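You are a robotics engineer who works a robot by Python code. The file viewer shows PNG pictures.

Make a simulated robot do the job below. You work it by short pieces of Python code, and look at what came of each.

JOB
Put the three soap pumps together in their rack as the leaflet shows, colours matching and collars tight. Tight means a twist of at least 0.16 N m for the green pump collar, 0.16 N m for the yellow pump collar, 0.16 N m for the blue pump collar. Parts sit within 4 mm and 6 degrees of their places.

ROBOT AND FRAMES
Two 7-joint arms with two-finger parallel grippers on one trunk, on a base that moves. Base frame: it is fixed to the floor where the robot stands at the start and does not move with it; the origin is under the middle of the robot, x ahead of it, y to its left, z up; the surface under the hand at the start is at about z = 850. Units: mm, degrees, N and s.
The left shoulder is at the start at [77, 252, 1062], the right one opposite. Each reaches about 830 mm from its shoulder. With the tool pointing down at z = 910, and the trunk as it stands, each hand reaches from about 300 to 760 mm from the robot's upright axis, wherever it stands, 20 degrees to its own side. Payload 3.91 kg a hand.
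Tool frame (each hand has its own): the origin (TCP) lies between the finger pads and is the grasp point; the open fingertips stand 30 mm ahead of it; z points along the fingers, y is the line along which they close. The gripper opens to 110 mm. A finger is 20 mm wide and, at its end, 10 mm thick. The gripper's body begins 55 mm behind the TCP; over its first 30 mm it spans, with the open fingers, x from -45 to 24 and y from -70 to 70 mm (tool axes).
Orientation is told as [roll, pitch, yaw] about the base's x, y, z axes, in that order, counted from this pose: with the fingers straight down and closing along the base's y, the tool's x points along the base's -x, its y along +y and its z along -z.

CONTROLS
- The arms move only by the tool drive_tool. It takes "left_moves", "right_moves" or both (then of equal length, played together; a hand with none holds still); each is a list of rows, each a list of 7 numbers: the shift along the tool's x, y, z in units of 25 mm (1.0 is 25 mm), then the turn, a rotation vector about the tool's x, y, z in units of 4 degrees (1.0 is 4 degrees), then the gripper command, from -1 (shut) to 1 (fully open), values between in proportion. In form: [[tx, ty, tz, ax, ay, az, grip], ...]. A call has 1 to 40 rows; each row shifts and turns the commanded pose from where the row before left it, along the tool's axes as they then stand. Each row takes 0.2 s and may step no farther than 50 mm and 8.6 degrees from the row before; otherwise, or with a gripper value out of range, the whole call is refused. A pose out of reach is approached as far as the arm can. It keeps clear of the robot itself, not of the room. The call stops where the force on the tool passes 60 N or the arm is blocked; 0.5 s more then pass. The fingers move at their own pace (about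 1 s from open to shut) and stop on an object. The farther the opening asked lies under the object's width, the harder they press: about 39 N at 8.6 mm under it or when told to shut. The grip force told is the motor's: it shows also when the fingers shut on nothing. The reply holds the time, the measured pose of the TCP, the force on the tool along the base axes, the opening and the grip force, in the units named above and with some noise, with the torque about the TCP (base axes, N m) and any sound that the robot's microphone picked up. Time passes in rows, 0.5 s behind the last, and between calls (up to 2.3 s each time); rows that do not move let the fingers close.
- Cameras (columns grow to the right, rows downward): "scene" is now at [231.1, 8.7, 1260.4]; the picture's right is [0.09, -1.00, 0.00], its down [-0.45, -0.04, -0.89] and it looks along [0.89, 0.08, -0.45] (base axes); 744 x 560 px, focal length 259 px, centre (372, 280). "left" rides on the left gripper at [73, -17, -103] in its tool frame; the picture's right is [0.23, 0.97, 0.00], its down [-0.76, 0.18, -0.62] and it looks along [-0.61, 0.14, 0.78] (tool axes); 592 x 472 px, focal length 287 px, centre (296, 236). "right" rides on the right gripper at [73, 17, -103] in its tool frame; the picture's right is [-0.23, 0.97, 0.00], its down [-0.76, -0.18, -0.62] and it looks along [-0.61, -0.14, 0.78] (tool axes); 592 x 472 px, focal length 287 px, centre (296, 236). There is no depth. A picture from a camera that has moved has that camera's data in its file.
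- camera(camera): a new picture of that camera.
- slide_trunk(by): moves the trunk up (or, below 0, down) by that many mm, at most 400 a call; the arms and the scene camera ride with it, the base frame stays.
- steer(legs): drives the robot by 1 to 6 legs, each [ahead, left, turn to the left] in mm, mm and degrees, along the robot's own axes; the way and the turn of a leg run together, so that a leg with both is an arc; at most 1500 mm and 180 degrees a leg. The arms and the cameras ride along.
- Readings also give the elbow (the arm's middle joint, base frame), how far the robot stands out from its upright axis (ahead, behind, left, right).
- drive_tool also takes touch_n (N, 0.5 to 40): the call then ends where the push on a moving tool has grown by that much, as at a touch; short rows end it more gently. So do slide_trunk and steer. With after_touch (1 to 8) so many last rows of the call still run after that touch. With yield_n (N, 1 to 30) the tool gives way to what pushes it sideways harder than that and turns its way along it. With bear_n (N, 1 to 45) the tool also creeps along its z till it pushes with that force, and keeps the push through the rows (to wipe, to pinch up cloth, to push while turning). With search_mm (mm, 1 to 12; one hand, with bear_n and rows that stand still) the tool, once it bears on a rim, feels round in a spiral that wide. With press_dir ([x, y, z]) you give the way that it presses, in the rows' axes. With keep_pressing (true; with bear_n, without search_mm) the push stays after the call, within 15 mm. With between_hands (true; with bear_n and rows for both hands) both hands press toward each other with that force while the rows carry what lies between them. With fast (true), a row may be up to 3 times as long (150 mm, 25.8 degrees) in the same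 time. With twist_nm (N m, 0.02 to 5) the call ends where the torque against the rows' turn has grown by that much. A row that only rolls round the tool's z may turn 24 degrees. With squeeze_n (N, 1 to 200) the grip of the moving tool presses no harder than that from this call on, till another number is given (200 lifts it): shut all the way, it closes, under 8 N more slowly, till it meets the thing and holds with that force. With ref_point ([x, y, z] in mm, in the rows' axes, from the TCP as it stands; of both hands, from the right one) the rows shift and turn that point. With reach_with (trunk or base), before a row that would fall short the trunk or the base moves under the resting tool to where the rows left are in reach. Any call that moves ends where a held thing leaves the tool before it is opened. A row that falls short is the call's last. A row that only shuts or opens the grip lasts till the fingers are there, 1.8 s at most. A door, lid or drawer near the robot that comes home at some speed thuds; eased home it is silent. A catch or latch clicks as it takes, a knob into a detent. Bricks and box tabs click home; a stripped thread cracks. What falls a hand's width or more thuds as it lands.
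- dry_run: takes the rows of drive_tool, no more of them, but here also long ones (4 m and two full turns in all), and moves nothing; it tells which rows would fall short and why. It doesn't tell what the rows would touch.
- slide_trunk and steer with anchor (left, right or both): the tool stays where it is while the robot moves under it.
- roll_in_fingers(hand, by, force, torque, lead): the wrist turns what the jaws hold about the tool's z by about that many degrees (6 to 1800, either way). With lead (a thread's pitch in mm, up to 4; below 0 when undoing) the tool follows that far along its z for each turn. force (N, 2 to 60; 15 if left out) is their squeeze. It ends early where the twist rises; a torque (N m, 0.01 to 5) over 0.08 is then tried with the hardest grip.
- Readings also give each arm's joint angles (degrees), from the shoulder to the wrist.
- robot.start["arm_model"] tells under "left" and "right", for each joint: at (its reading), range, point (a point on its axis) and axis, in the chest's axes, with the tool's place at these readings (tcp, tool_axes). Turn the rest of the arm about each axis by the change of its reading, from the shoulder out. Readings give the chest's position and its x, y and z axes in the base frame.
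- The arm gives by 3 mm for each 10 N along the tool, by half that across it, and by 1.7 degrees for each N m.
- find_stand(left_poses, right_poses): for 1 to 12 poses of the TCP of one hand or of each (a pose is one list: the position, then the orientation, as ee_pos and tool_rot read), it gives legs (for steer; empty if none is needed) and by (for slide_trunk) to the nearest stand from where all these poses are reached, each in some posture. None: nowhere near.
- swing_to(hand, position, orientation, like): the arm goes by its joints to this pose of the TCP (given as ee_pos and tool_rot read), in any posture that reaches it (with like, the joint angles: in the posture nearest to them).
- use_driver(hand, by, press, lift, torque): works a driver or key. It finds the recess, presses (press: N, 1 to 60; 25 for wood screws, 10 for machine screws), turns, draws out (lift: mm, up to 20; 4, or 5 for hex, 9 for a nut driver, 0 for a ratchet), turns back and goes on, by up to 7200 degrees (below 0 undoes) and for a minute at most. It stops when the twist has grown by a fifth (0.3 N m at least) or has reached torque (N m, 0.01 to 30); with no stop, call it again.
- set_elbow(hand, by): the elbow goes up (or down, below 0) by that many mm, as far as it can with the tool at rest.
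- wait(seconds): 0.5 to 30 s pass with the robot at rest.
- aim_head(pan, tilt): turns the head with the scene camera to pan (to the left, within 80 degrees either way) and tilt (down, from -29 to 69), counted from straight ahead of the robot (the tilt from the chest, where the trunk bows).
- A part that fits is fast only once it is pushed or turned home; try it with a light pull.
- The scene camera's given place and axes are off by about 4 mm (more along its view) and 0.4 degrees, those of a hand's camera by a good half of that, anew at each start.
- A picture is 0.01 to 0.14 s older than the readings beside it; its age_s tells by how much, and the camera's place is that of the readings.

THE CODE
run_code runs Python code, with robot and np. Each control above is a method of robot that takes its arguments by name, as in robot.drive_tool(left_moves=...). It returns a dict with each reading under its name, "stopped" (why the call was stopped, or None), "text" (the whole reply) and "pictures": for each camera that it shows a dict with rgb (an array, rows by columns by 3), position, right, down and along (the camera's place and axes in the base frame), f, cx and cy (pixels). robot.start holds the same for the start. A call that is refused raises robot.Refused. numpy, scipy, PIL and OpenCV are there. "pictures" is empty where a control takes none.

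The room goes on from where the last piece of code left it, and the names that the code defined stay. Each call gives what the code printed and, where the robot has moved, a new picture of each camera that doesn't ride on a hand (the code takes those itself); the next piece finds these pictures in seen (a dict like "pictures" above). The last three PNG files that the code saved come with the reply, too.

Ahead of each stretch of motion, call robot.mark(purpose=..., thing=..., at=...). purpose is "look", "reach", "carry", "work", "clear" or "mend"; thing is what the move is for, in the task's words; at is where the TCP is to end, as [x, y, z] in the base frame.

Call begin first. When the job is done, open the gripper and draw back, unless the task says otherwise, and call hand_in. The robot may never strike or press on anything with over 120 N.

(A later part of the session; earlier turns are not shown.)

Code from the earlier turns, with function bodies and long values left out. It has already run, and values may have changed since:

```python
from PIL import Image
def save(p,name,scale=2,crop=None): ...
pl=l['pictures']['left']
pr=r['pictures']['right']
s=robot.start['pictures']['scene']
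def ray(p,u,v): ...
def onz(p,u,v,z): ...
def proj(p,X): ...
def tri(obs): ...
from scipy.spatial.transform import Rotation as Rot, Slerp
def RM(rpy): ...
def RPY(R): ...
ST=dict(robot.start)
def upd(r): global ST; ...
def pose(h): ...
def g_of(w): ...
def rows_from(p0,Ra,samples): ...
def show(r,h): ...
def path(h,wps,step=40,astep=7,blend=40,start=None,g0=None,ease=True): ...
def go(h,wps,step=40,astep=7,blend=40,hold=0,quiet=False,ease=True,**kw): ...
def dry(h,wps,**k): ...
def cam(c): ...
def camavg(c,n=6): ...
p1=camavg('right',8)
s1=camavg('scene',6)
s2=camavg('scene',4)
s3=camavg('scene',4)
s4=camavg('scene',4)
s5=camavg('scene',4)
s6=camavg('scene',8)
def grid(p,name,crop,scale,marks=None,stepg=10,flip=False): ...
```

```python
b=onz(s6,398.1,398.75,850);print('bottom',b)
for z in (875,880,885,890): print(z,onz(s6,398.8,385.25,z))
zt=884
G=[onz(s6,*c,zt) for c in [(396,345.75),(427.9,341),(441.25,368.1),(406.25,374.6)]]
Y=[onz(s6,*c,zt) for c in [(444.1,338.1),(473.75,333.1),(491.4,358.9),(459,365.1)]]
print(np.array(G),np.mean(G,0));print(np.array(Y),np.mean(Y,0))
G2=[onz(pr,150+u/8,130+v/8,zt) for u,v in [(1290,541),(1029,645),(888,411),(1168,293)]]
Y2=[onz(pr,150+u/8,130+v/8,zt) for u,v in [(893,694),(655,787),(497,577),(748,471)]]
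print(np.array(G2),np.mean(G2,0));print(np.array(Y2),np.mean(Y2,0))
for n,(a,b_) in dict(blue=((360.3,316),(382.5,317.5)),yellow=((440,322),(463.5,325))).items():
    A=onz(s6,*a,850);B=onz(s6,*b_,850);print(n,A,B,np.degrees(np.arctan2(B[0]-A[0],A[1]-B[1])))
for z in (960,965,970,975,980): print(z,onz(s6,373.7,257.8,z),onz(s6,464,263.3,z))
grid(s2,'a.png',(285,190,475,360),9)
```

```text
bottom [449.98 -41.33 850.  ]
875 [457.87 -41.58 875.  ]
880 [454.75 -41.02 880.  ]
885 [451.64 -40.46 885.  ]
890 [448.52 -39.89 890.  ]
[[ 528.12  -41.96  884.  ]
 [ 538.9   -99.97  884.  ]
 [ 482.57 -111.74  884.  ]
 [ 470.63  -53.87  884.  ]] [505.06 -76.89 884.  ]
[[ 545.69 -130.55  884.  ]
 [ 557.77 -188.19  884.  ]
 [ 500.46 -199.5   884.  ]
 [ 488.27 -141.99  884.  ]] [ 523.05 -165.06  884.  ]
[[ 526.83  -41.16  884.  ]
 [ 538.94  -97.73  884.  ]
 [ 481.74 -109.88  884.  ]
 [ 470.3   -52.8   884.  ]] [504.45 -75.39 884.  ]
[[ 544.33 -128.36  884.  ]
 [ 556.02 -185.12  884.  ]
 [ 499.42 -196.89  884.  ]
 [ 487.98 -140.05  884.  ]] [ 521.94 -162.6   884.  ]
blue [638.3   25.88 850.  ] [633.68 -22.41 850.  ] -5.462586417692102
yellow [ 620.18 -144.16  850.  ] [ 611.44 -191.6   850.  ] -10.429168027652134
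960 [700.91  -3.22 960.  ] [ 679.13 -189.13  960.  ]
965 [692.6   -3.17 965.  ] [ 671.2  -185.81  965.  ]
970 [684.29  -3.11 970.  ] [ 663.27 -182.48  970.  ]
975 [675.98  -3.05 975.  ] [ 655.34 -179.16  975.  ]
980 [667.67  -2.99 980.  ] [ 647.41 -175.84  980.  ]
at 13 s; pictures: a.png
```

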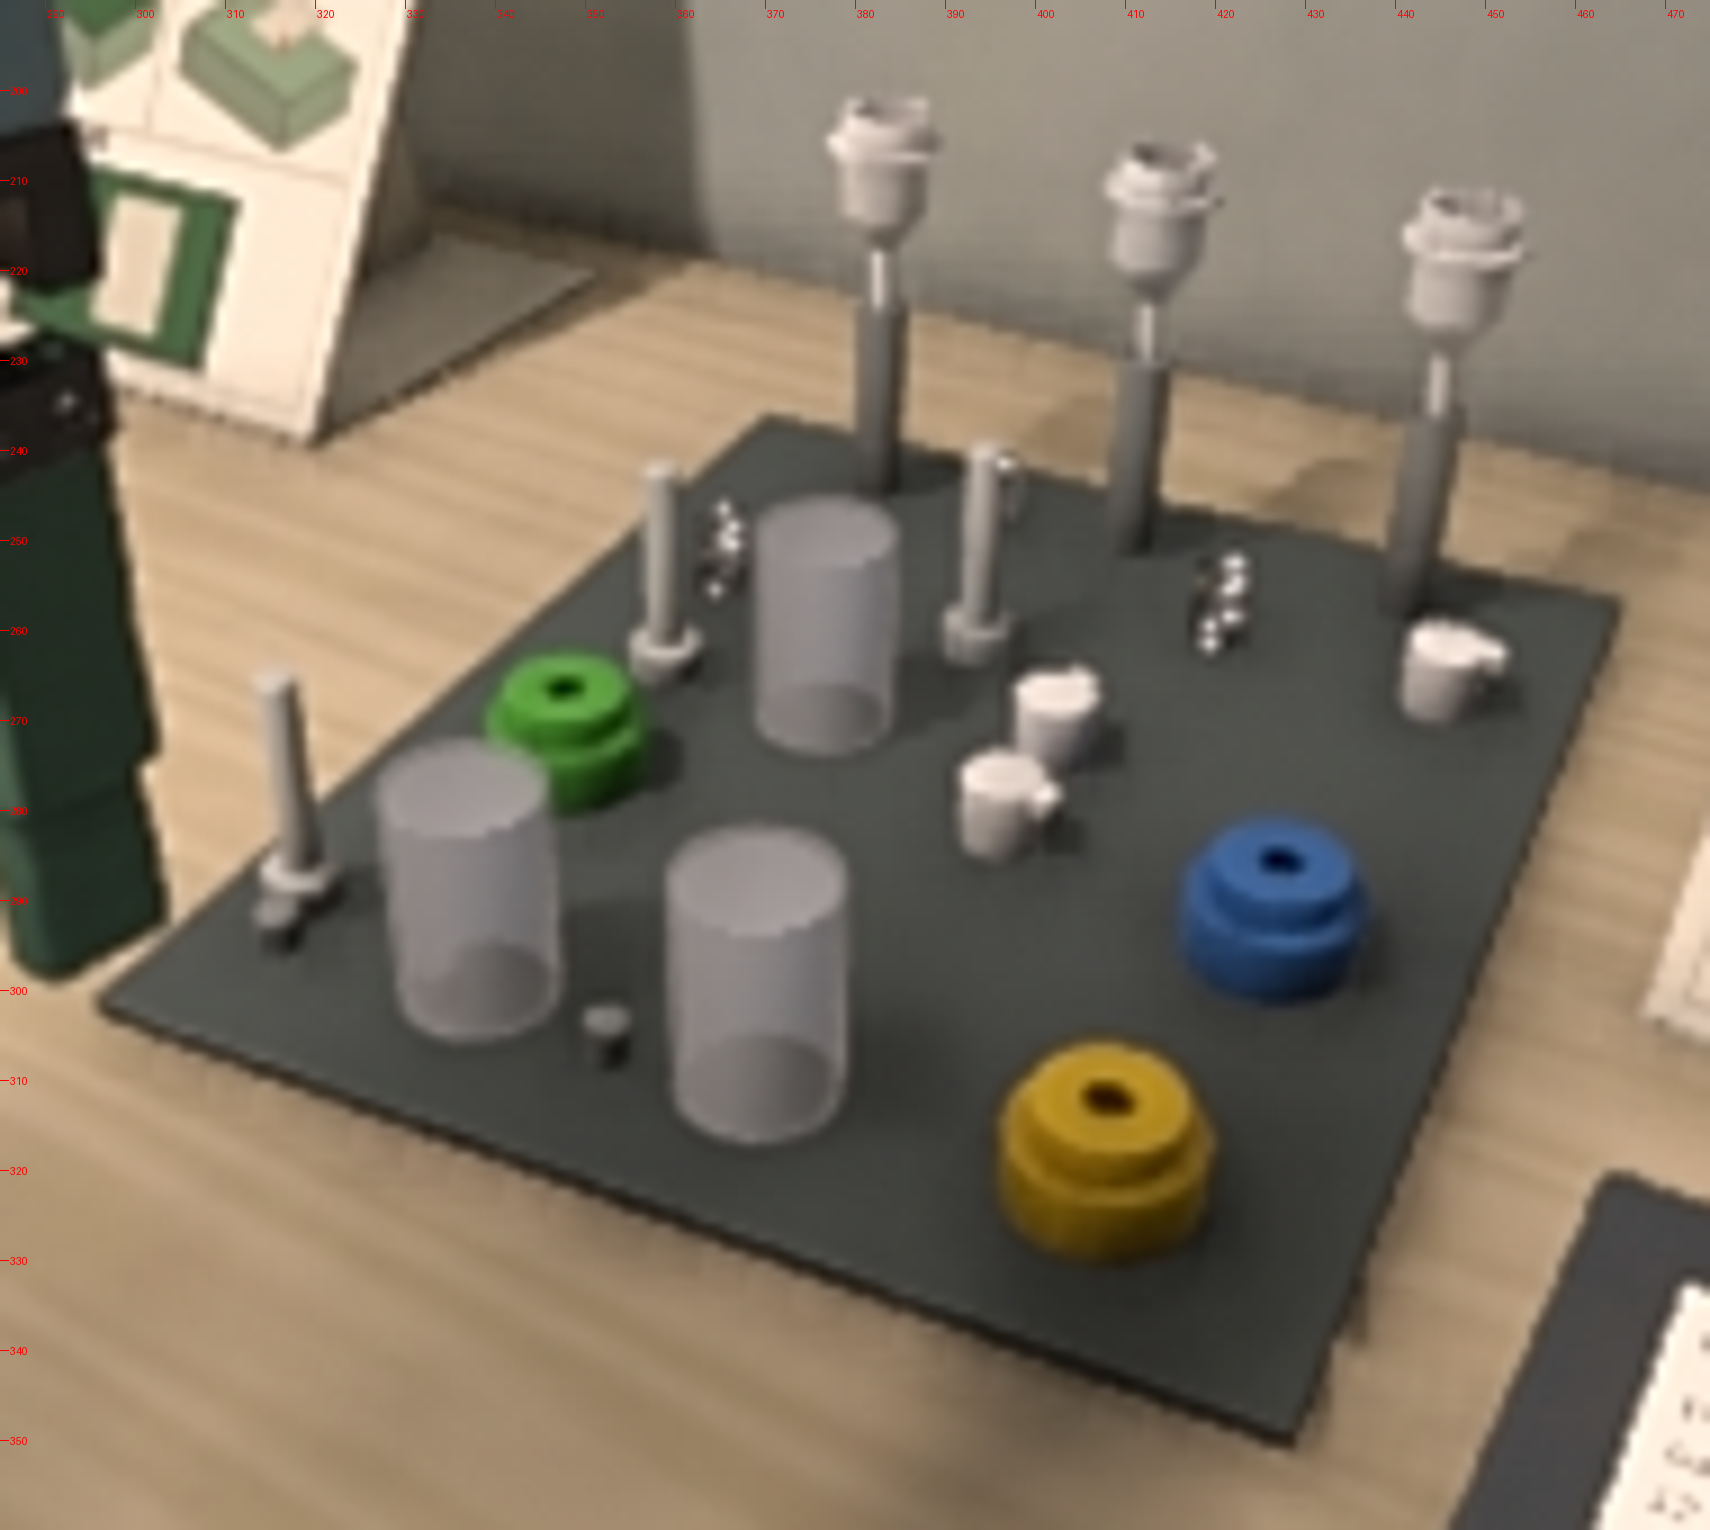

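```python
def z2(u,v,z): return onz(s2,285+u/9,190+v/9,z)
base=dict(body1=(878,485),body2=(1130,543),body3=(1410,605),stem1=(298,890),stem2=(664,665),stem3=(975,648),
 spring1=(720,592),spring2=(1003,515),spring3=(1218,645),capA=(478,990),capB=(757,1087),capC=(824,717),
 colG=(568,770),colB=(1270,945),colY=(1103,1195),head1=(995,838),head2=(1055,745),head3=(1435,703),peg1=(278,935),peg2=(607,1050))
PP={k:z2(*v,853) for k,v in base.items()}
for k,v in PP.items(): print(k,v)
def height(k,u,v):
    o,d=ray(s2,285+u/9,190+v/9); q=PP[k][:2]-o[:2]; t=q@d[:2]/(d[:2]@d[:2]); return (o+d*t)[2]
for k,uv in dict(body1=(885,108),body2=(1163,157),body3=(1470,207),stem1=(275,680),stem2=(662,470),stem3=(985,450),capB=(757,880),colY=(1110,1097),colB=(1280,860),head1=(1000,775),head3=(1440,643),spring3=(1228,565),peg2=(607,1020)).items(): print(k,height(k,*uv))
print('holder top',height('body3',1437,410),'flange',height('body3',1465,240),'cupbottom',height('body3',1445,345))
rack=[[504,-76],[522,-163],[540,-251]]
def fs(P,h='left'):
    r=robot.find_stand(**{h+'_poses':[list(map(float,p)) for p in P]}); print(r['text'] if isinstance(r,dict) else r)
fs([[*PP[k][:2],z,0,0,11] for k in ('body1','body2','body3') for z in (975,1080)]+[[*q,z,0,0,-20] for q in (rack[0],rack[2]) for z in (1000,1130)])
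fs([[*PP[k][:2],880,0,0,11] for k in ('spring1','spring2','spring3','stem1','head3')]+[[*q,z,0,0,-20] for q in (rack[0],rack[2]) for z in (1000,1100)])
fs([[*PP[k][:2],z,0,0,11] for k in ('body1','body2','body3') for z in (975,1080)])
fs([[*q,z,0,0,-20] for q in (rack[0],rack[2]) for z in (1000,1130)])
```

```text
body1 [800.48 548.43 853.  ]
body2 [825.8  453.87 853.  ]
body3 [852.99 358.64 853.  ]
stem1 [502.22 510.11 853.  ]
stem2 [657.32 518.31 853.  ]
stem3 [732.92 450.18 853.  ]
spring1 [703.99 537.37 853.  ]
spring2 [812.57 499.92 853.  ]
spring3 [787.66 392.2  853.  ]
capA [506.44 439.59 853.  ]
capB [527.68 358.71 853.  ]
capC [668.53 459.44 853.  ]
colG [594.59 497.41 853.  ]
colB [663.39 293.89 853.  ]
colY [554.56 271.55 853.  ]
head1 [652.9  380.05 853.  ]
head2 [703.96 396.35 853.  ]
head3 [803.44 321.71 853.  ]
peg1 [485.7  497.91 853.  ]
peg2 [512.35 396.88 853.  ]
body1 992.7234976328912
body2 991.6021450247421
body3 991.1798653761588
stem1 921.9325305060288
stem2 922.7636225118958
stem3 924.2964611290597
capB 917.9878126035412
colY 884.0647517252933
colB 881.5131981741418
head1 875.0569423587671
head3 874.6295542989333
spring3 882.8024253801698
peg2 863.0015582345784
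holder top 924.2456126279878 flange 980.7831996862303 cupbottom 946.356262698638
legs: [[150.0, 150.0, 0.0], [0.0, 0.0, -60.0]]
by: 100.0
legs: [[150.0, 150.0, 0.0], [0.0, 0.0, -60.0]]
by: 100.0
legs: [[225.0, 150.0, 0.0], [0.0, 0.0, -15.0]]
by: 100.0
legs: [[150.0, -225.0, 0.0]]
by: 0.0
at 13 s; pictures: scene
```

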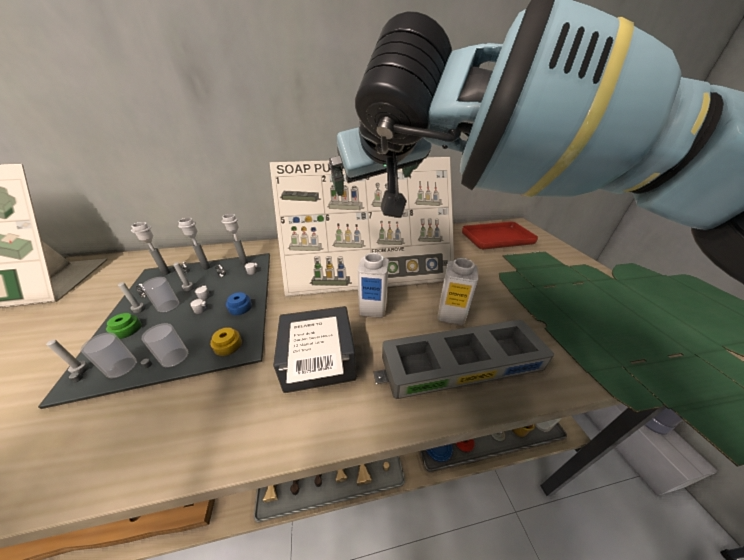

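```python
PICS=[]
def snap(h,n=5,tag=''):
    p=camavg(h,n); p['h']=h; p['tag']=tag
    if h!='scene': p['w']=ST[h+'_width']
    PICS.append(p); print('pic',len(PICS)-1,tag); return p
for p,t in ((pr,'start'),(p1,'leaflet')): p['h']='right';p['tag']=t;p['w']=110;PICS.append(p)
pl['h']='left';pl['tag']='start';pl['w']=110;PICS.append(pl)
robot.mark(purpose='reach',thing='yellow bottle',at=[645,-175,960])
d=dry('right',[([630,-160,1085],[0,0,-10],g_of(90)),([645,-175,960],None)])
r=go('right',[([630,-160,1085],[0,0,-10],g_of(90))])
p=snap('right',tag='over yellow bottle')
save(p,'r.png',2.5)
```

```text
14 every row is in reach
t 15.8 stopped None pos [630.3, -155.9, 1087.0] rot [-0.1, 0.2, -9.8] F [-0.4, 0.5, 0.8] T [-0.01, 0.01, 0.02] w 90.3 gf 0.1 q [143.2, 15.9, -88.1, 52.1, -78.5, 108.2, -131.9]
pic 3 over yellow bottle
at 16 s; pictures: scene, r.png
```

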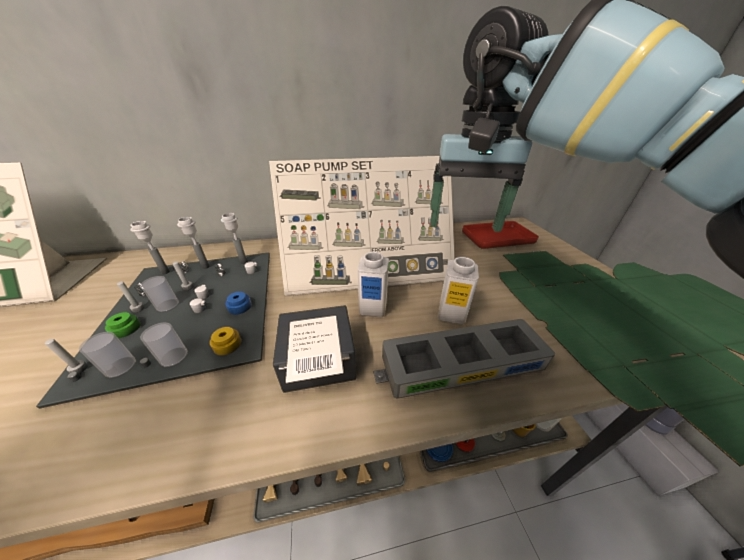

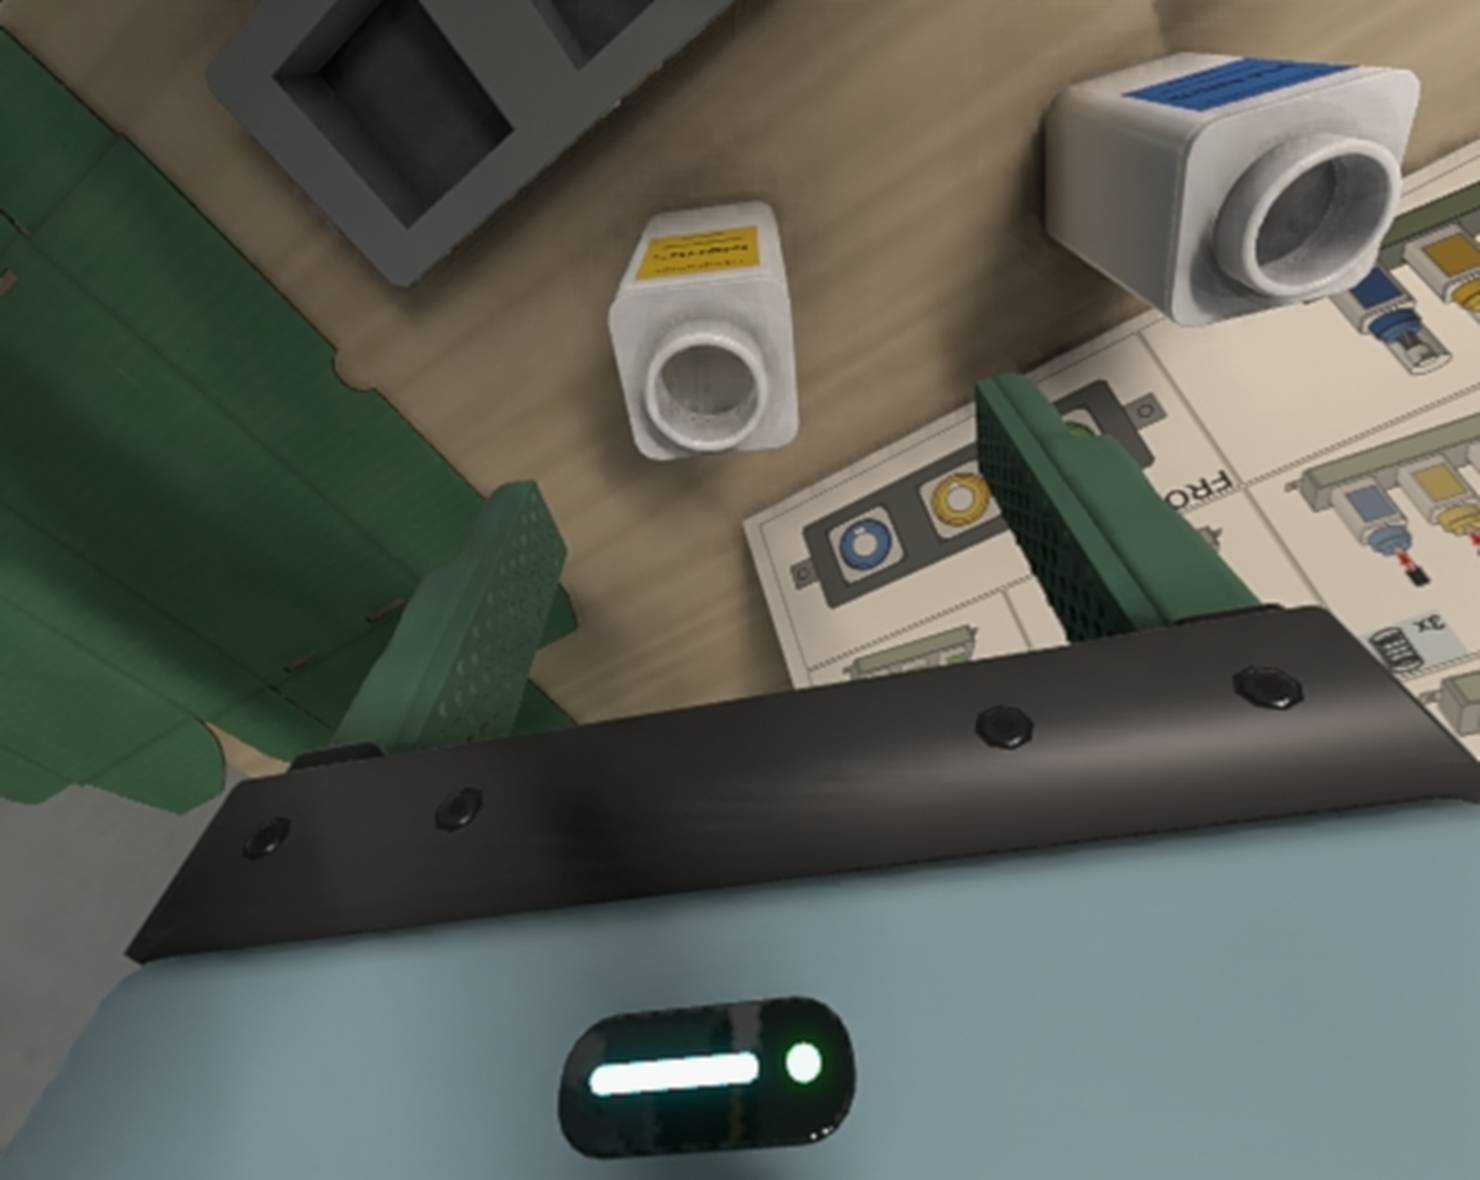

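```python
CAMT={'right':(np.array([73,17,-103.]),None),'left':(np.array([73,-17,-103.]),None)}
def camR(p): 
    M=np.array([p['right'],p['down'],p['along']]).T
    U,_,Vt=np.linalg.svd(M);return U@Vt
# nominal mount from the start readings
for h,pp in (('right',pr),('left',pl)):
    Rt=RM(robot.start[h+'_tool_rot']);pt=np.array(robot.start[h+'_ee_pos'])
    print(h,Rt.T@(pp['position']-pt),'\n',Rt.T@camR(pp))
Rt=RM(ST['right_tool_rot']);print(p['position']-Rt@np.array([73,17,-103.]), Rt.T@camR(p))
grid(p,'a.png',(170,60,450,260),6)
grid(p,'b.png',(400,10,592,140),8)
```

```text
right [  72.82   16.8  -102.83] 
 [[-0.22 -0.76 -0.61]
 [ 0.97 -0.18 -0.14]
 [ 0.   -0.62  0.78]]
left [  73.16  -16.94 -102.9 ] 
 [[ 0.23 -0.76 -0.61]
 [ 0.97  0.18  0.14]
 [-0.   -0.62  0.78]]
[ 630.96 -158.59 1086.68] [[-0.23 -0.76 -0.61]
 [ 0.97 -0.18 -0.14]
 [ 0.   -0.63  0.78]]
at 16 s; pictures: a.png, b.png
```

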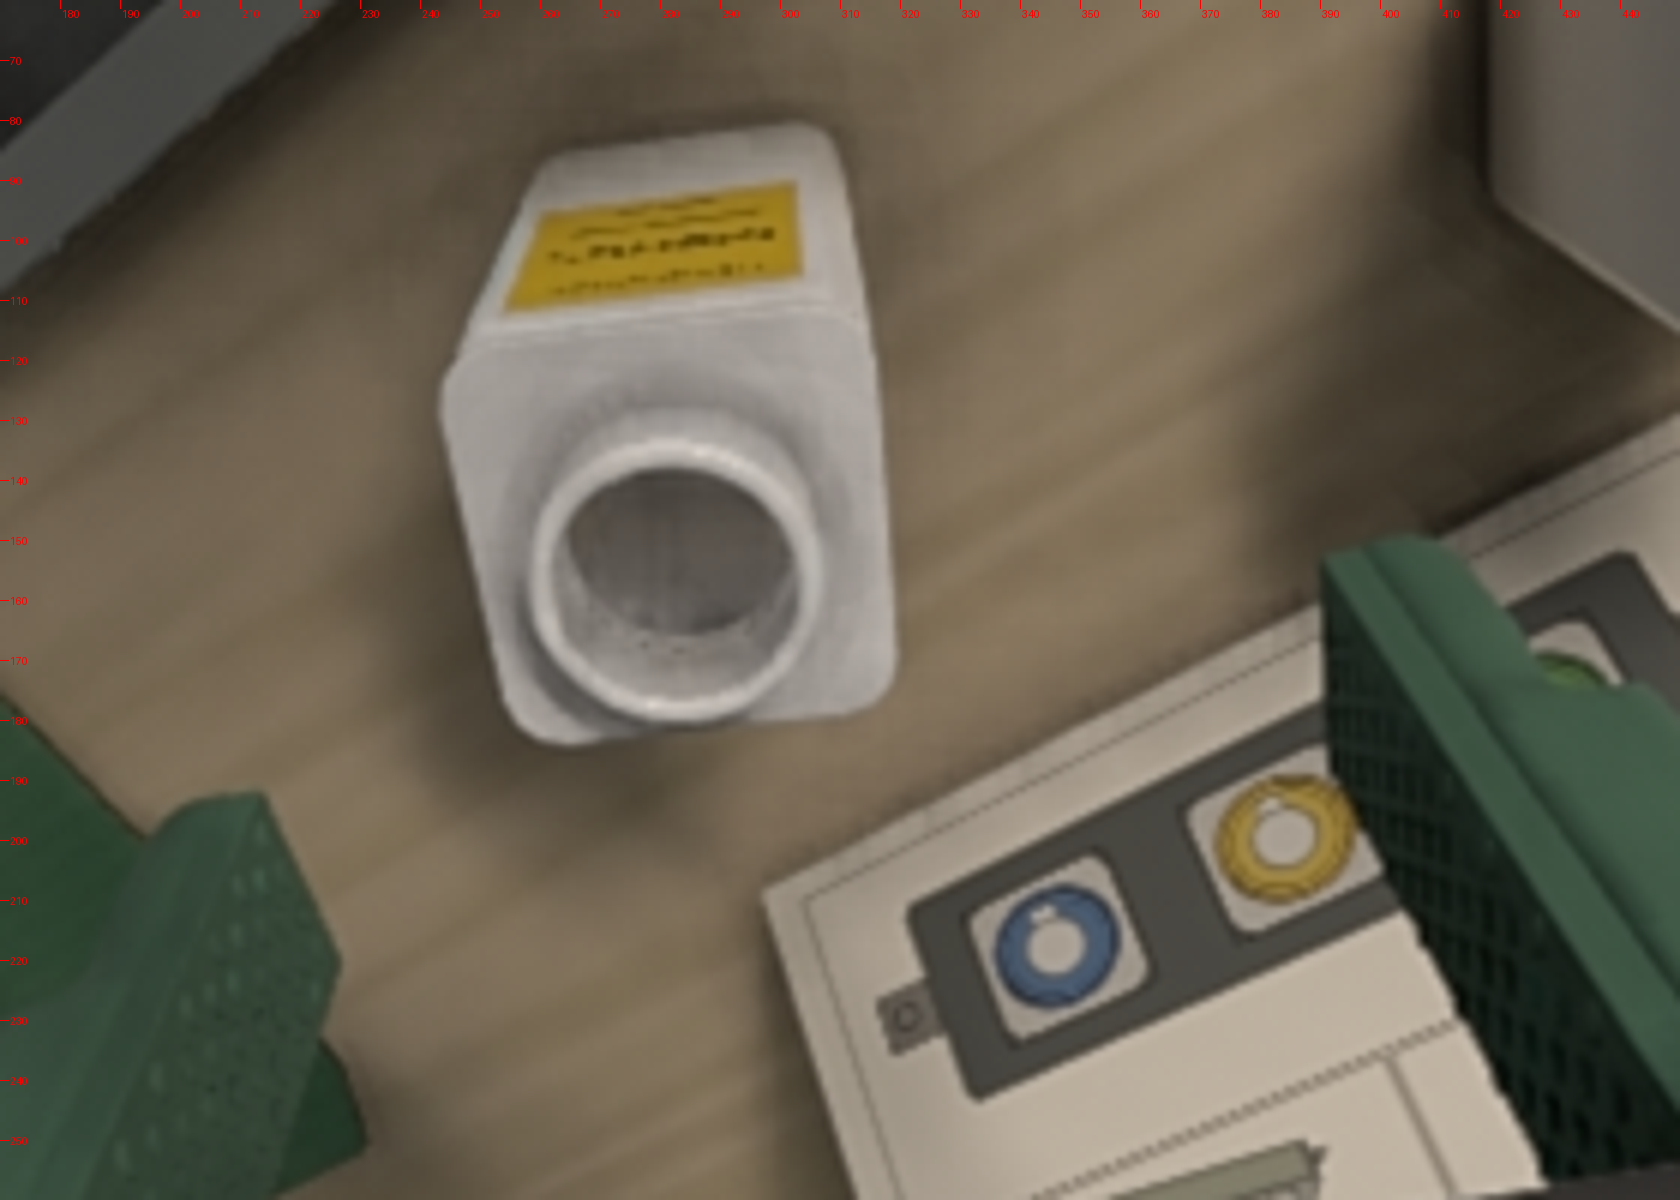

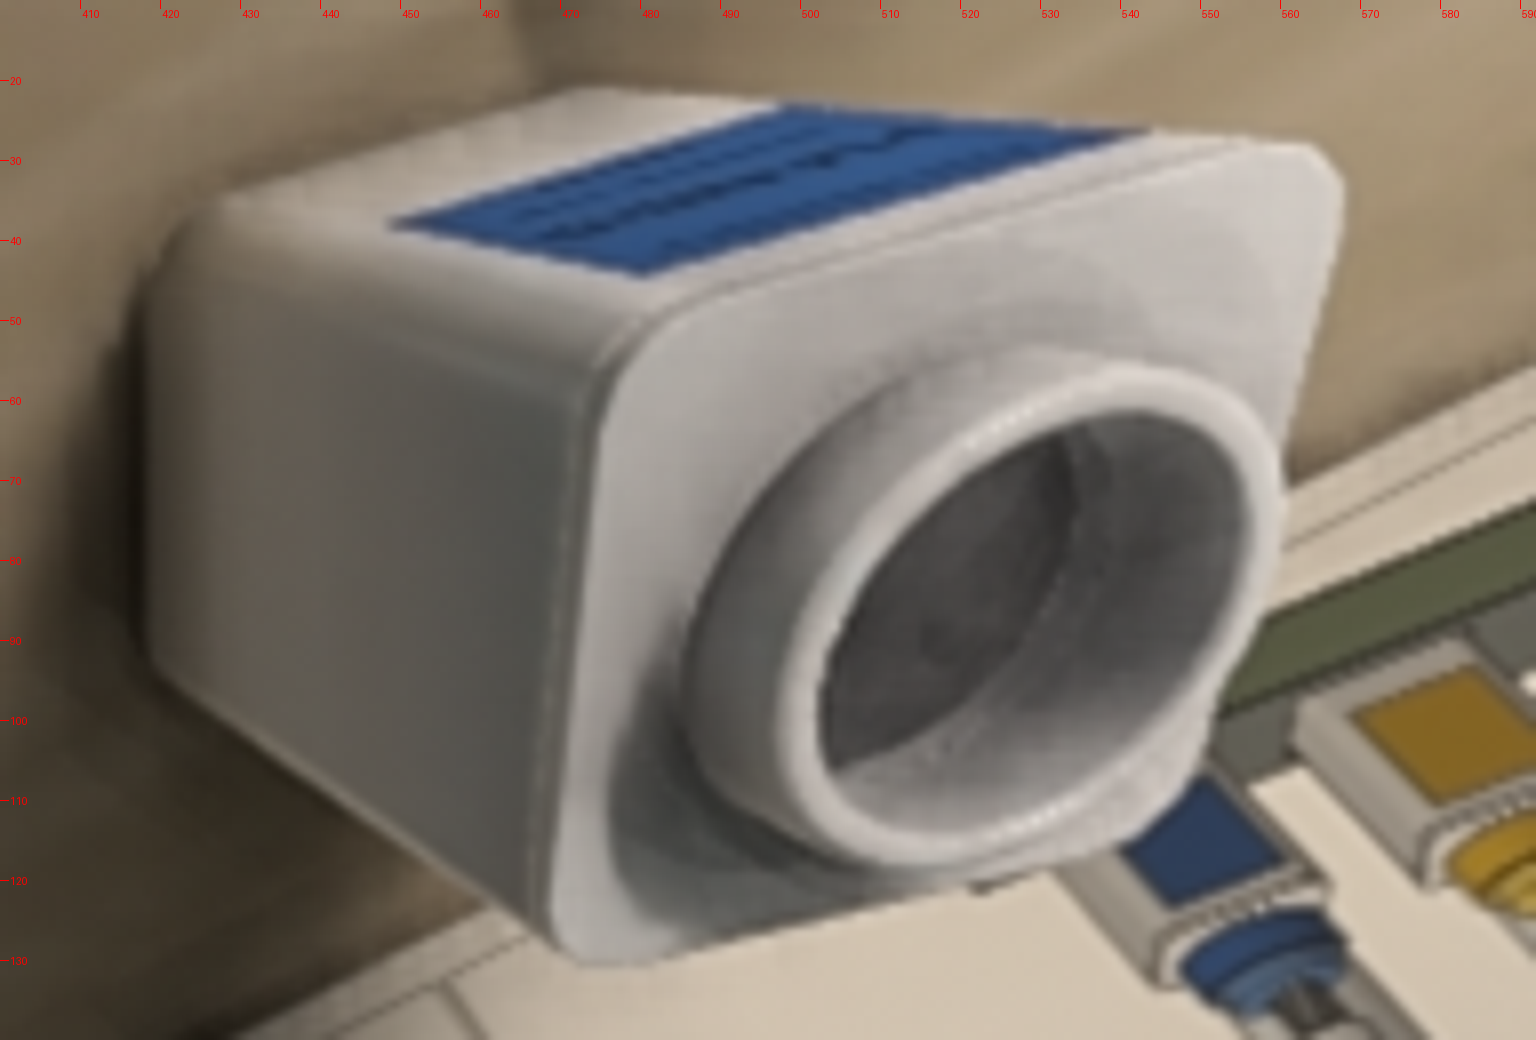

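```python
def nomR(h):
    sg=1 if h=='right' else -1
    c=np.array([73,17*sg,-103.]); 
    pp=pr if h=='right' else pl
    return c,RM(robot.start[h+'_tool_rot']).T@camR(pp)
NOM={}
for h,sg in (('right',1),('left',-1)):
    az=np.radians(13.1);el=np.radians(38.6)
    along=np.array([-np.sin(el)*np.cos(az),-sg*np.sin(el)*np.sin(az),np.cos(el)])
    right=np.array([-sg*np.sin(az),np.cos(az),0]);down=np.cross(along,right)
    NOM[h]=(np.array([73,17*sg,-103.]),np.array([right,down,along]).T)
    print(h,Rot.from_matrix(NOM[h][1].T@nomR(h)[1]).as_rotvec(degrees=True))
def tcam(h,f=287.1):
    c,Rc=NOM[h];return dict(position=c,right=Rc[:,0],down=Rc[:,1],along=Rc[:,2],f=f,cx=296.,cy=236.)
tc=tcam('right')
for X in ([10,-45.15,30],[-10,-45.15,30],[10,45.15,30],[-10,45.15,30]): print(X,proj(tc,X))
print('neck Y',tri([(s6,464,263.3),(p,170+676/6,60+583/6)]))
print('neck B',tri([(s6,373.7,257.8),(p,400+1032/8,10+615/8)]))
for n,a,b_ in (('Ylab tl',(450,282.2),(170+803/6,60+273/6)),('Ylab tr',(471.8,285.5),(170+502/6,60+314/6)),('Ylab bl',(445,304.3),(170+797/6,60+181/6)),('Ylab br',(465.7,308),(170+541/6,60+214/6)),
   ('Blab tl',(361.2,277.1),(400+1157/8,10+130/8)),('Blab tr',(381.7,279),(400+642/8,10+276/8)),('Blab br',(380.8,300.8),(400+385/8,10+225/8))):
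    print(n,tri([(s6,*a),(p,*b_)]))
```

```text
right [ 0.06  0.03 -0.1 ]
left [ 0.06 -0.03  0.07]
[10, -45.15, 30] [208.06 190.35]
[-10, -45.15, 30] [222.59 220.54]
[10, 45.15, 30] [382.59 152.91]
[-10, 45.15, 30] [384.25 188.69]
neck Y (array([ 639.25, -172.91,  985.08]), [array([0.3, 0. ]), array([ 0.6, -0. ])])
neck B (array([659.76,  -4.28, 983.23]), [array([0.7, 0.7]), array([3.4, 0.6])])
Ylab tl (array([ 618.82, -146.88,  955.95]), [array([0.3, 0.1]), array([ 0.7, -0. ])])
Ylab tr (array([ 608.14, -184.48,  956.38]), [array([0.3, 0. ]), array([ 0.7, -0.1])])
Ylab bl (array([ 619.68, -147.02,  900.08]), [array([0.3, 0.1]), array([ 0.7, -0. ])])
Ylab br (array([ 608.43, -185.24,  900.41]), [array([0.3, 0. ]), array([ 0.6, -0. ])])
Blab tl (array([636.64,  20.03, 953.7 ]), [array([0.7, 0.6]), array([3.2, 0.3])])
Blab tr (array([630.81, -19.65, 953.59]), [array([0.7, 0.5]), array([2.8, 0.2])])
Blab br (array([631.28, -19.09, 898.31]), [array([0.7, 0.4]), array([2.2, 0.1])])
at 16 s; pictures: none, as the robot has not moved
```

```python
grid(p,'a.png',(70,0,310,125),7)
grid(s6,'b.png',(470,310,570,380),14)
grid(pr,'c.png',(180,130,460,300),6)
```

```text
at 16 s; pictures: a.png, b.png, c.png
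```

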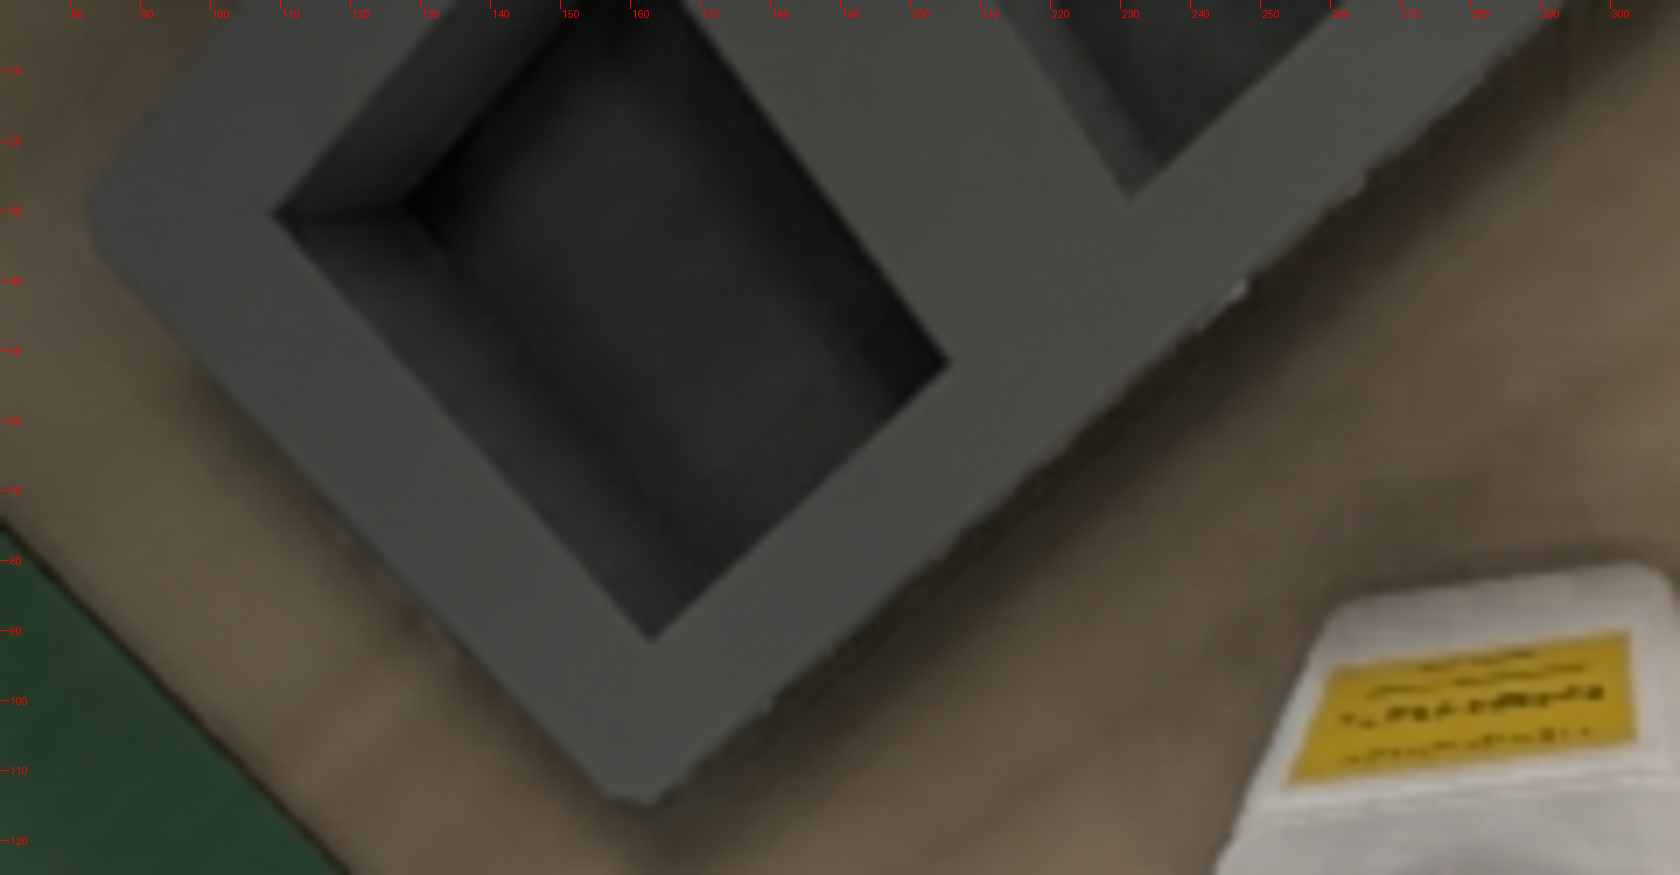

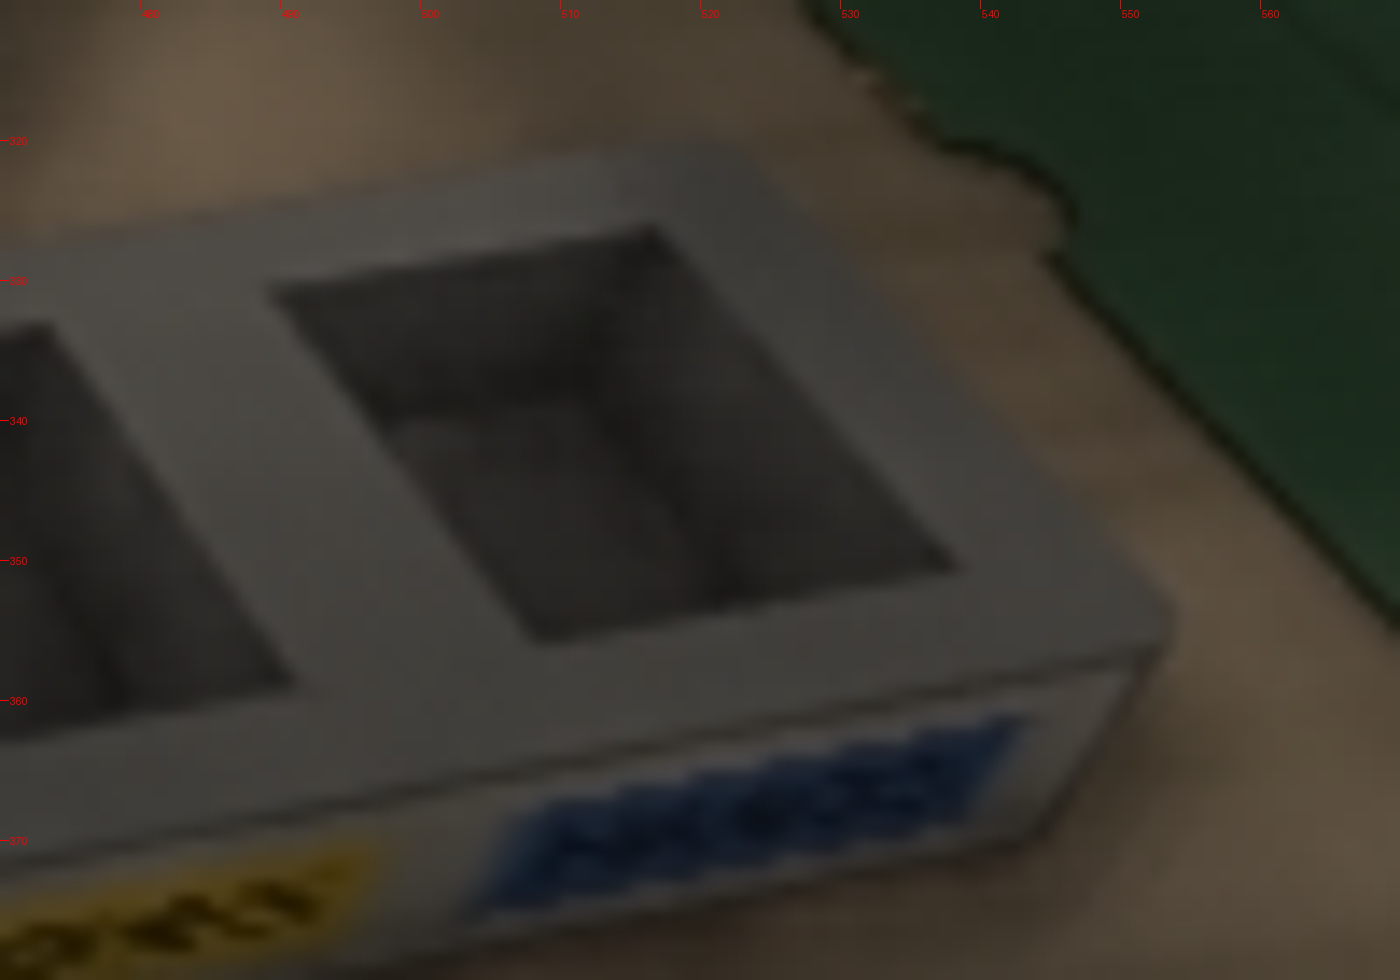

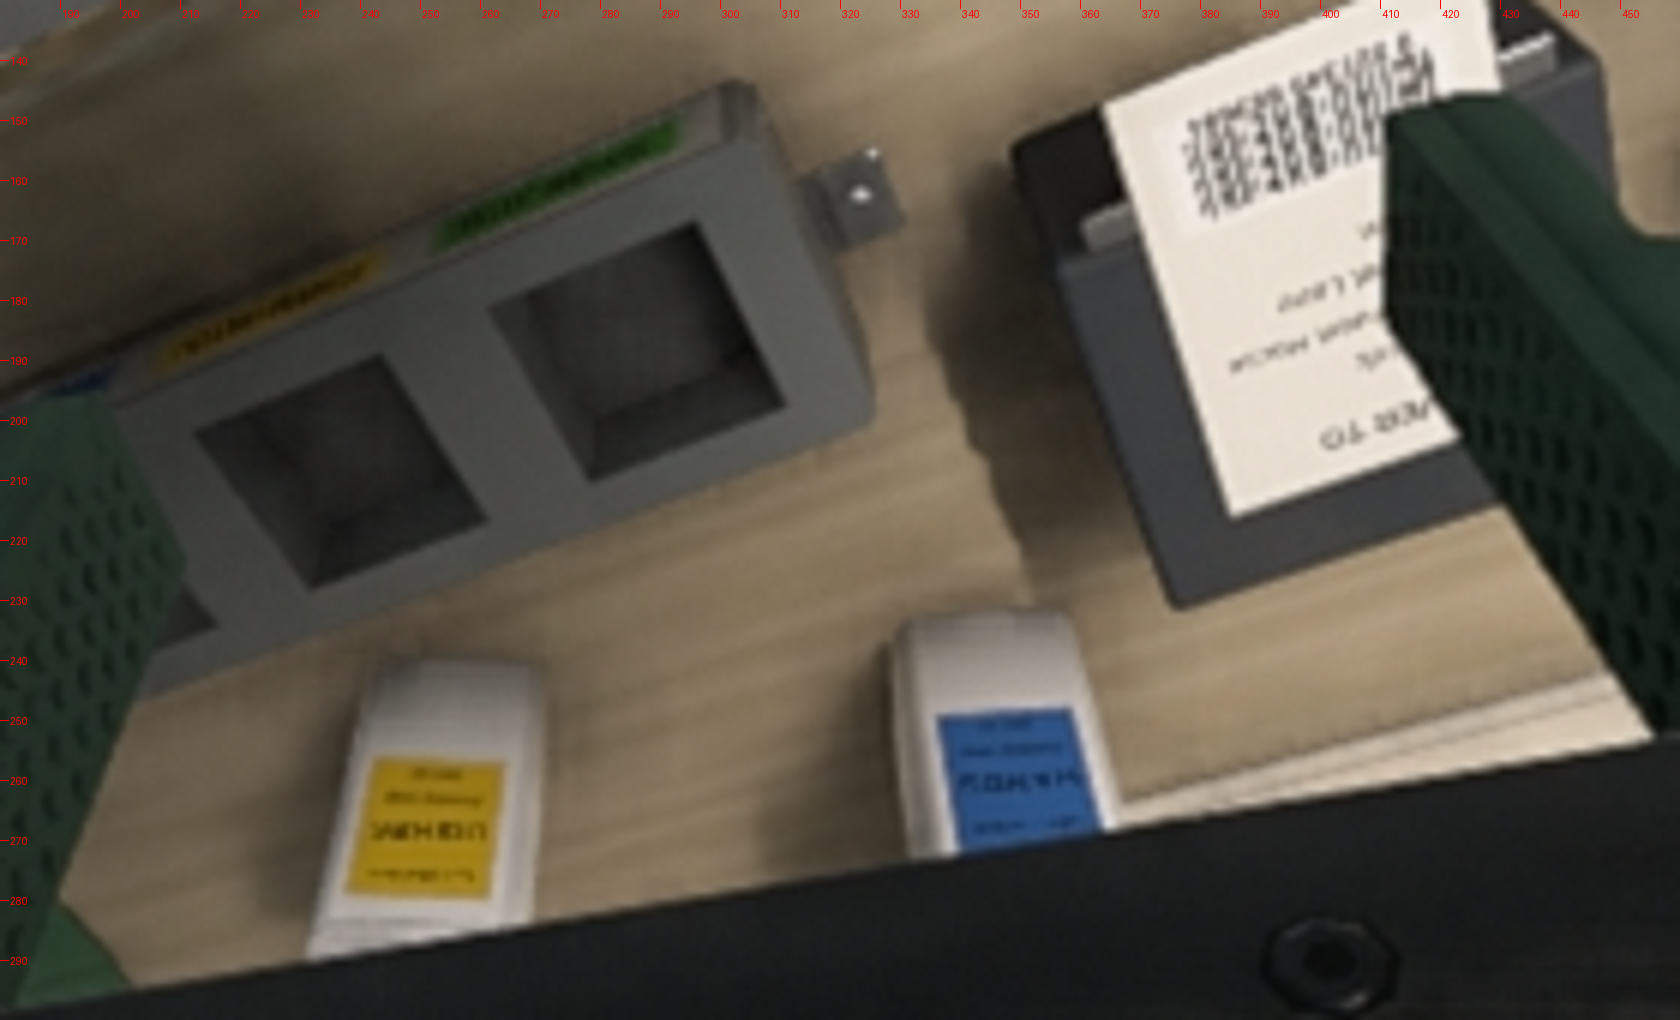

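```python
from scipy.optimize import least_squares
CAL={'right':np.zeros(6),'left':np.zeros(6),'scene':np.zeros(6)}
def corr(p,c=None):
    c=CAL[p['h']] if c is None else c
    R=camR(p);R2=R@Rot.from_rotvec(c[3:],degrees=True).as_matrix()
    q=dict(p);q['position']=np.array(p['position'])+R@c[:3];q['right'],q['down'],q['along']=R2.T
    return q
def projN(p,X):
    d=np.atleast_2d(X)-p['position'];z=d@p['along']
    return np.c_[p['cx']+p['f']*(d@p['right'])/z,p['cy']+p['f']*(d@p['down'])/z]
for q in (s,s1,s2,s3,s4,s5,s6): q['h']='scene'
pY=p
RACKOBS=[]
for i,cs in ((0,[(396,345.75),(427.9,341),(441.25,368.1),(406.25,374.6)]),(1,[(444.1,338.1),(473.75,333.1),(491.4,358.9),(459,365.1)]),(2,[(489.1,330.6),(516.9,326),(538.9,350.9),(508.2,356.1)])):
    for (sx,sy),c in zip(((1,1),(1,-1),(-1,-1),(-1,1)),cs): RACKOBS.append((s6,i,sx,sy,c))
for i,cs in ((0,[(1290,541),(1029,645),(888,411),(1168,293)]),(1,[(893,694),(655,787),(497,577),(748,471)])):
    for (sx,sy),c in zip(((1,1),(1,-1),(-1,-1),(-1,1)),cs): RACKOBS.append((pr,i,sx,sy,(150+c[0]/8,130+c[1]/8)))
RACKOBS+=[(pr,2,1,1,(216.5,234.3)),(pY,2,-1,-1,(108.6,30.6)),(pY,2,1,-1,(162.9,91.9)),(pY,2,1,1,(205.9,51.9)),(pY,1,1,-1,(231.6,28.6))]
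f6=lambda u,v:(180+u/6,130+v/6)
LM={'Ytl':[(s6,(450,282.2)),(pY,(170+803/6,60+273/6)),(pr,f6(489,899))],'Ytr':[(s6,(471.8,285.5)),(pY,(170+502/6,60+314/6)),(pr,f6(344,893))],
'Ybl':[(s6,(445,304.3)),(pY,(170+797/6,60+181/6)),(pr,f6(503,763))],'Ybr':[(s6,(465.7,308)),(pY,(170+541/6,60+214/6)),(pr,f6(373,756))],
'Btl':[(s6,(361.2,277.1)),(pY,(400+1157/8,10+130/8))],'Btr':[(s6,(381.7,279)),(pY,(400+642/8,10+276/8))],
'Bbr':[(s6,(380.8,300.8)),(pY,(400+385/8,10+225/8)),(pr,f6(936,715))],'Bbl':[(s6,(362.2,298.8)),(pY,(400+785/8,10+102/8)),(pr,f6(1073,708))],
'neckY':[(s6,(464,263.3)),(pY,(170+676/6,60+583/6))]}
FING=[('right',110,1,-1,(197.2,195.5)),('right',110,-1,-1,(211,224.5)),('right',110,1,1,(411,149.7)),('right',110,-1,1,(410.7,182.8)),
('right',90.2,1,-1,(213.8,192.2)),('right',90.2,-1,-1,(226.8,220.8)),('right',90.2,1,1,(390.5,152.8))]
def rackpt(rk,i,sx,sy):
    c,sn=np.cos(np.radians(rk[2])),np.sin(np.radians(rk[2]));x=sx*rk[4]/2;y=sy*rk[4]/2-(i-1)*rk[5]
    return np.array([rk[0]+c*x-sn*y,rk[1]+sn*x+c*y,rk[3]])
def BA(verbose=True):
    global RK,FG,LMX
    names=list(LM)
    x0=np.r_[CAL['right'],CAL['left'],CAL['scene'],522,-163,11.5,886,58,89,9,0,30,np.ravel([tri([(q,*c) for q,c in LM[n]])[0] for n in names])]
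    def res(x,parts=False):
        cal=dict(right=x[:6],left=x[6:12],scene=x[12:18]);rk=x[18:24];fg=x[24:27];cc={}
        def C(q):
            if id(q) not in cc: cc[id(q)]=corr(q,cal[q['h']])
            return cc[id(q)]
        a=[proj(C(q),rackpt(rk,i,sx,sy))-c for q,i,sx,sy,c in RACKOBS]
        b=[proj(C(q),x[27+3*k:30+3*k])-c for k,n in enumerate(names) for q,c in LM[n]]
        tcs={h:corr(dict(tcam(h),h=h),cal[h]) for h in('left','right')}
        f=[proj(tcs[h],[sx*fg[0],sy*(w/2+fg[1]),fg[2]])-c for h,w,sx,sy,c in FING]
        if parts: return a,b,f
        return np.r_[np.ravel(a)/.35,np.ravel(b)/.35,np.ravel(f)/.5,x[:3]/2.5,x[3:6]/.25,x[6:9]/2.5,x[9:12]/.25,x[12:15]/4,x[15:18]/.4,fg[1]/.5,(fg[2]-30)/.7]
    o=least_squares(res,x0,loss='soft_l1');x=o.x
    sd=np.sqrt(np.diag(np.linalg.inv(o.jac.T@o.jac)))
    CAL.update(right=x[:6],left=x[6:12],scene=x[12:18]);RK=x[18:24];FG=x[24:27];LMX={n:x[27+3*k:30+3*k] for k,n in enumerate(names)}
    if verbose:
        print(CAL,'\nsd',sd[:27],'\nrack',RK,'fing',FG)
        print('rms',[np.sqrt(np.mean(np.square(v))).round(2) for v in res(x,True)])
    return res(x,True)
rr=BA()
for n in LMX: print(n,LMX[n])
```

```text
{'right': array([-2.82,  0.02, -0.72, -0.  , -0.22,  0.47]), 'left': array([-0., -0.,  0.,  0.,  0.,  0.]), 'scene': array([ 0.06,  0.79,  4.52, -0.11,  0.56,  0.35])} 
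sd [0.43 0.58 1.83 0.12 0.12 0.14 2.5  2.5  2.5  0.25 0.25 0.25 1.88 2.15 2.11 0.25 0.22 0.18 0.98 0.6  0.15 1.89 0.2  0.22 0.18 0.64 0.68] 
rack [ 517.99 -165.43   10.72  887.28   57.81   88.23] fing [ 9.5   0.75 29.97]
rms [np.float64(0.19), np.float64(0.14), np.float64(0.51)]
Ytl [ 617.86 -150.11  953.65]
Ytr [ 606.89 -188.09  953.44]
Ybl [ 618.42 -150.25  898.45]
Ybr [ 606.99 -188.49  898.04]
Btl [636.05  16.18 953.51]
Btr [630.09 -23.18 952.86]
Bbr [630.52 -22.71 897.86]
Bbl [635.77  15.42 898.87]
neckY [ 638.79 -176.84  981.93]
at 16 s; pictures: none, as the robot has not moved
```

```python
def tool_of(p):
    c,Rc=NOM[p['h']];Rt=camR(p)@Rc.T
    return np.array(p['position'])-Rt@c,Rt
def pose(h,n=3):
    ps=[dict(cam(h),h=h) for _ in range(n)]
    T=[tool_of(q) for q in ps]
    return np.mean([t[0] for t in T],0),Rot.from_matrix([t[1] for t in T]).mean().as_matrix()
def where(h):
    a,b=pose(h,4);print('at',a,RPY(b));return a,b
where('right')
r=go('right',[([638.8,-176.8,1030],[0,0,-16.4],g_of(78)),([638.8,-176.8,962],None)],step=30,blend=20)
where('right')
p=snap('right',tag='at yellow bottle');save(p,'r.png',2.5)
```

```text
at [ 631.15 -158.83 1086.87] [-0.15  0.06 -9.88]
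t 17.8 stopped stopped in row 6 (right hand): the force on the tool passed its limit at 65 N (the readings are from after the stop); the commanded pose is now the measured one pos [642.5, -177.8, 1010.6] rot [5.0, -0.9, -17.1] F [1.2, 0.0, 5.2] T [0.21, -0.12, -0.05] w 78.5 gf 0.4 q [135.2, 24.1, -87.2, 62.8, -81.1, 97.7, -122.9]
at [ 642.36 -177.07 1010.87] [  4.99  -0.82 -17.05]
pic 4 at yellow bottle
at 18 s; hardest force stop 65 N; pictures: scene, r.png
```

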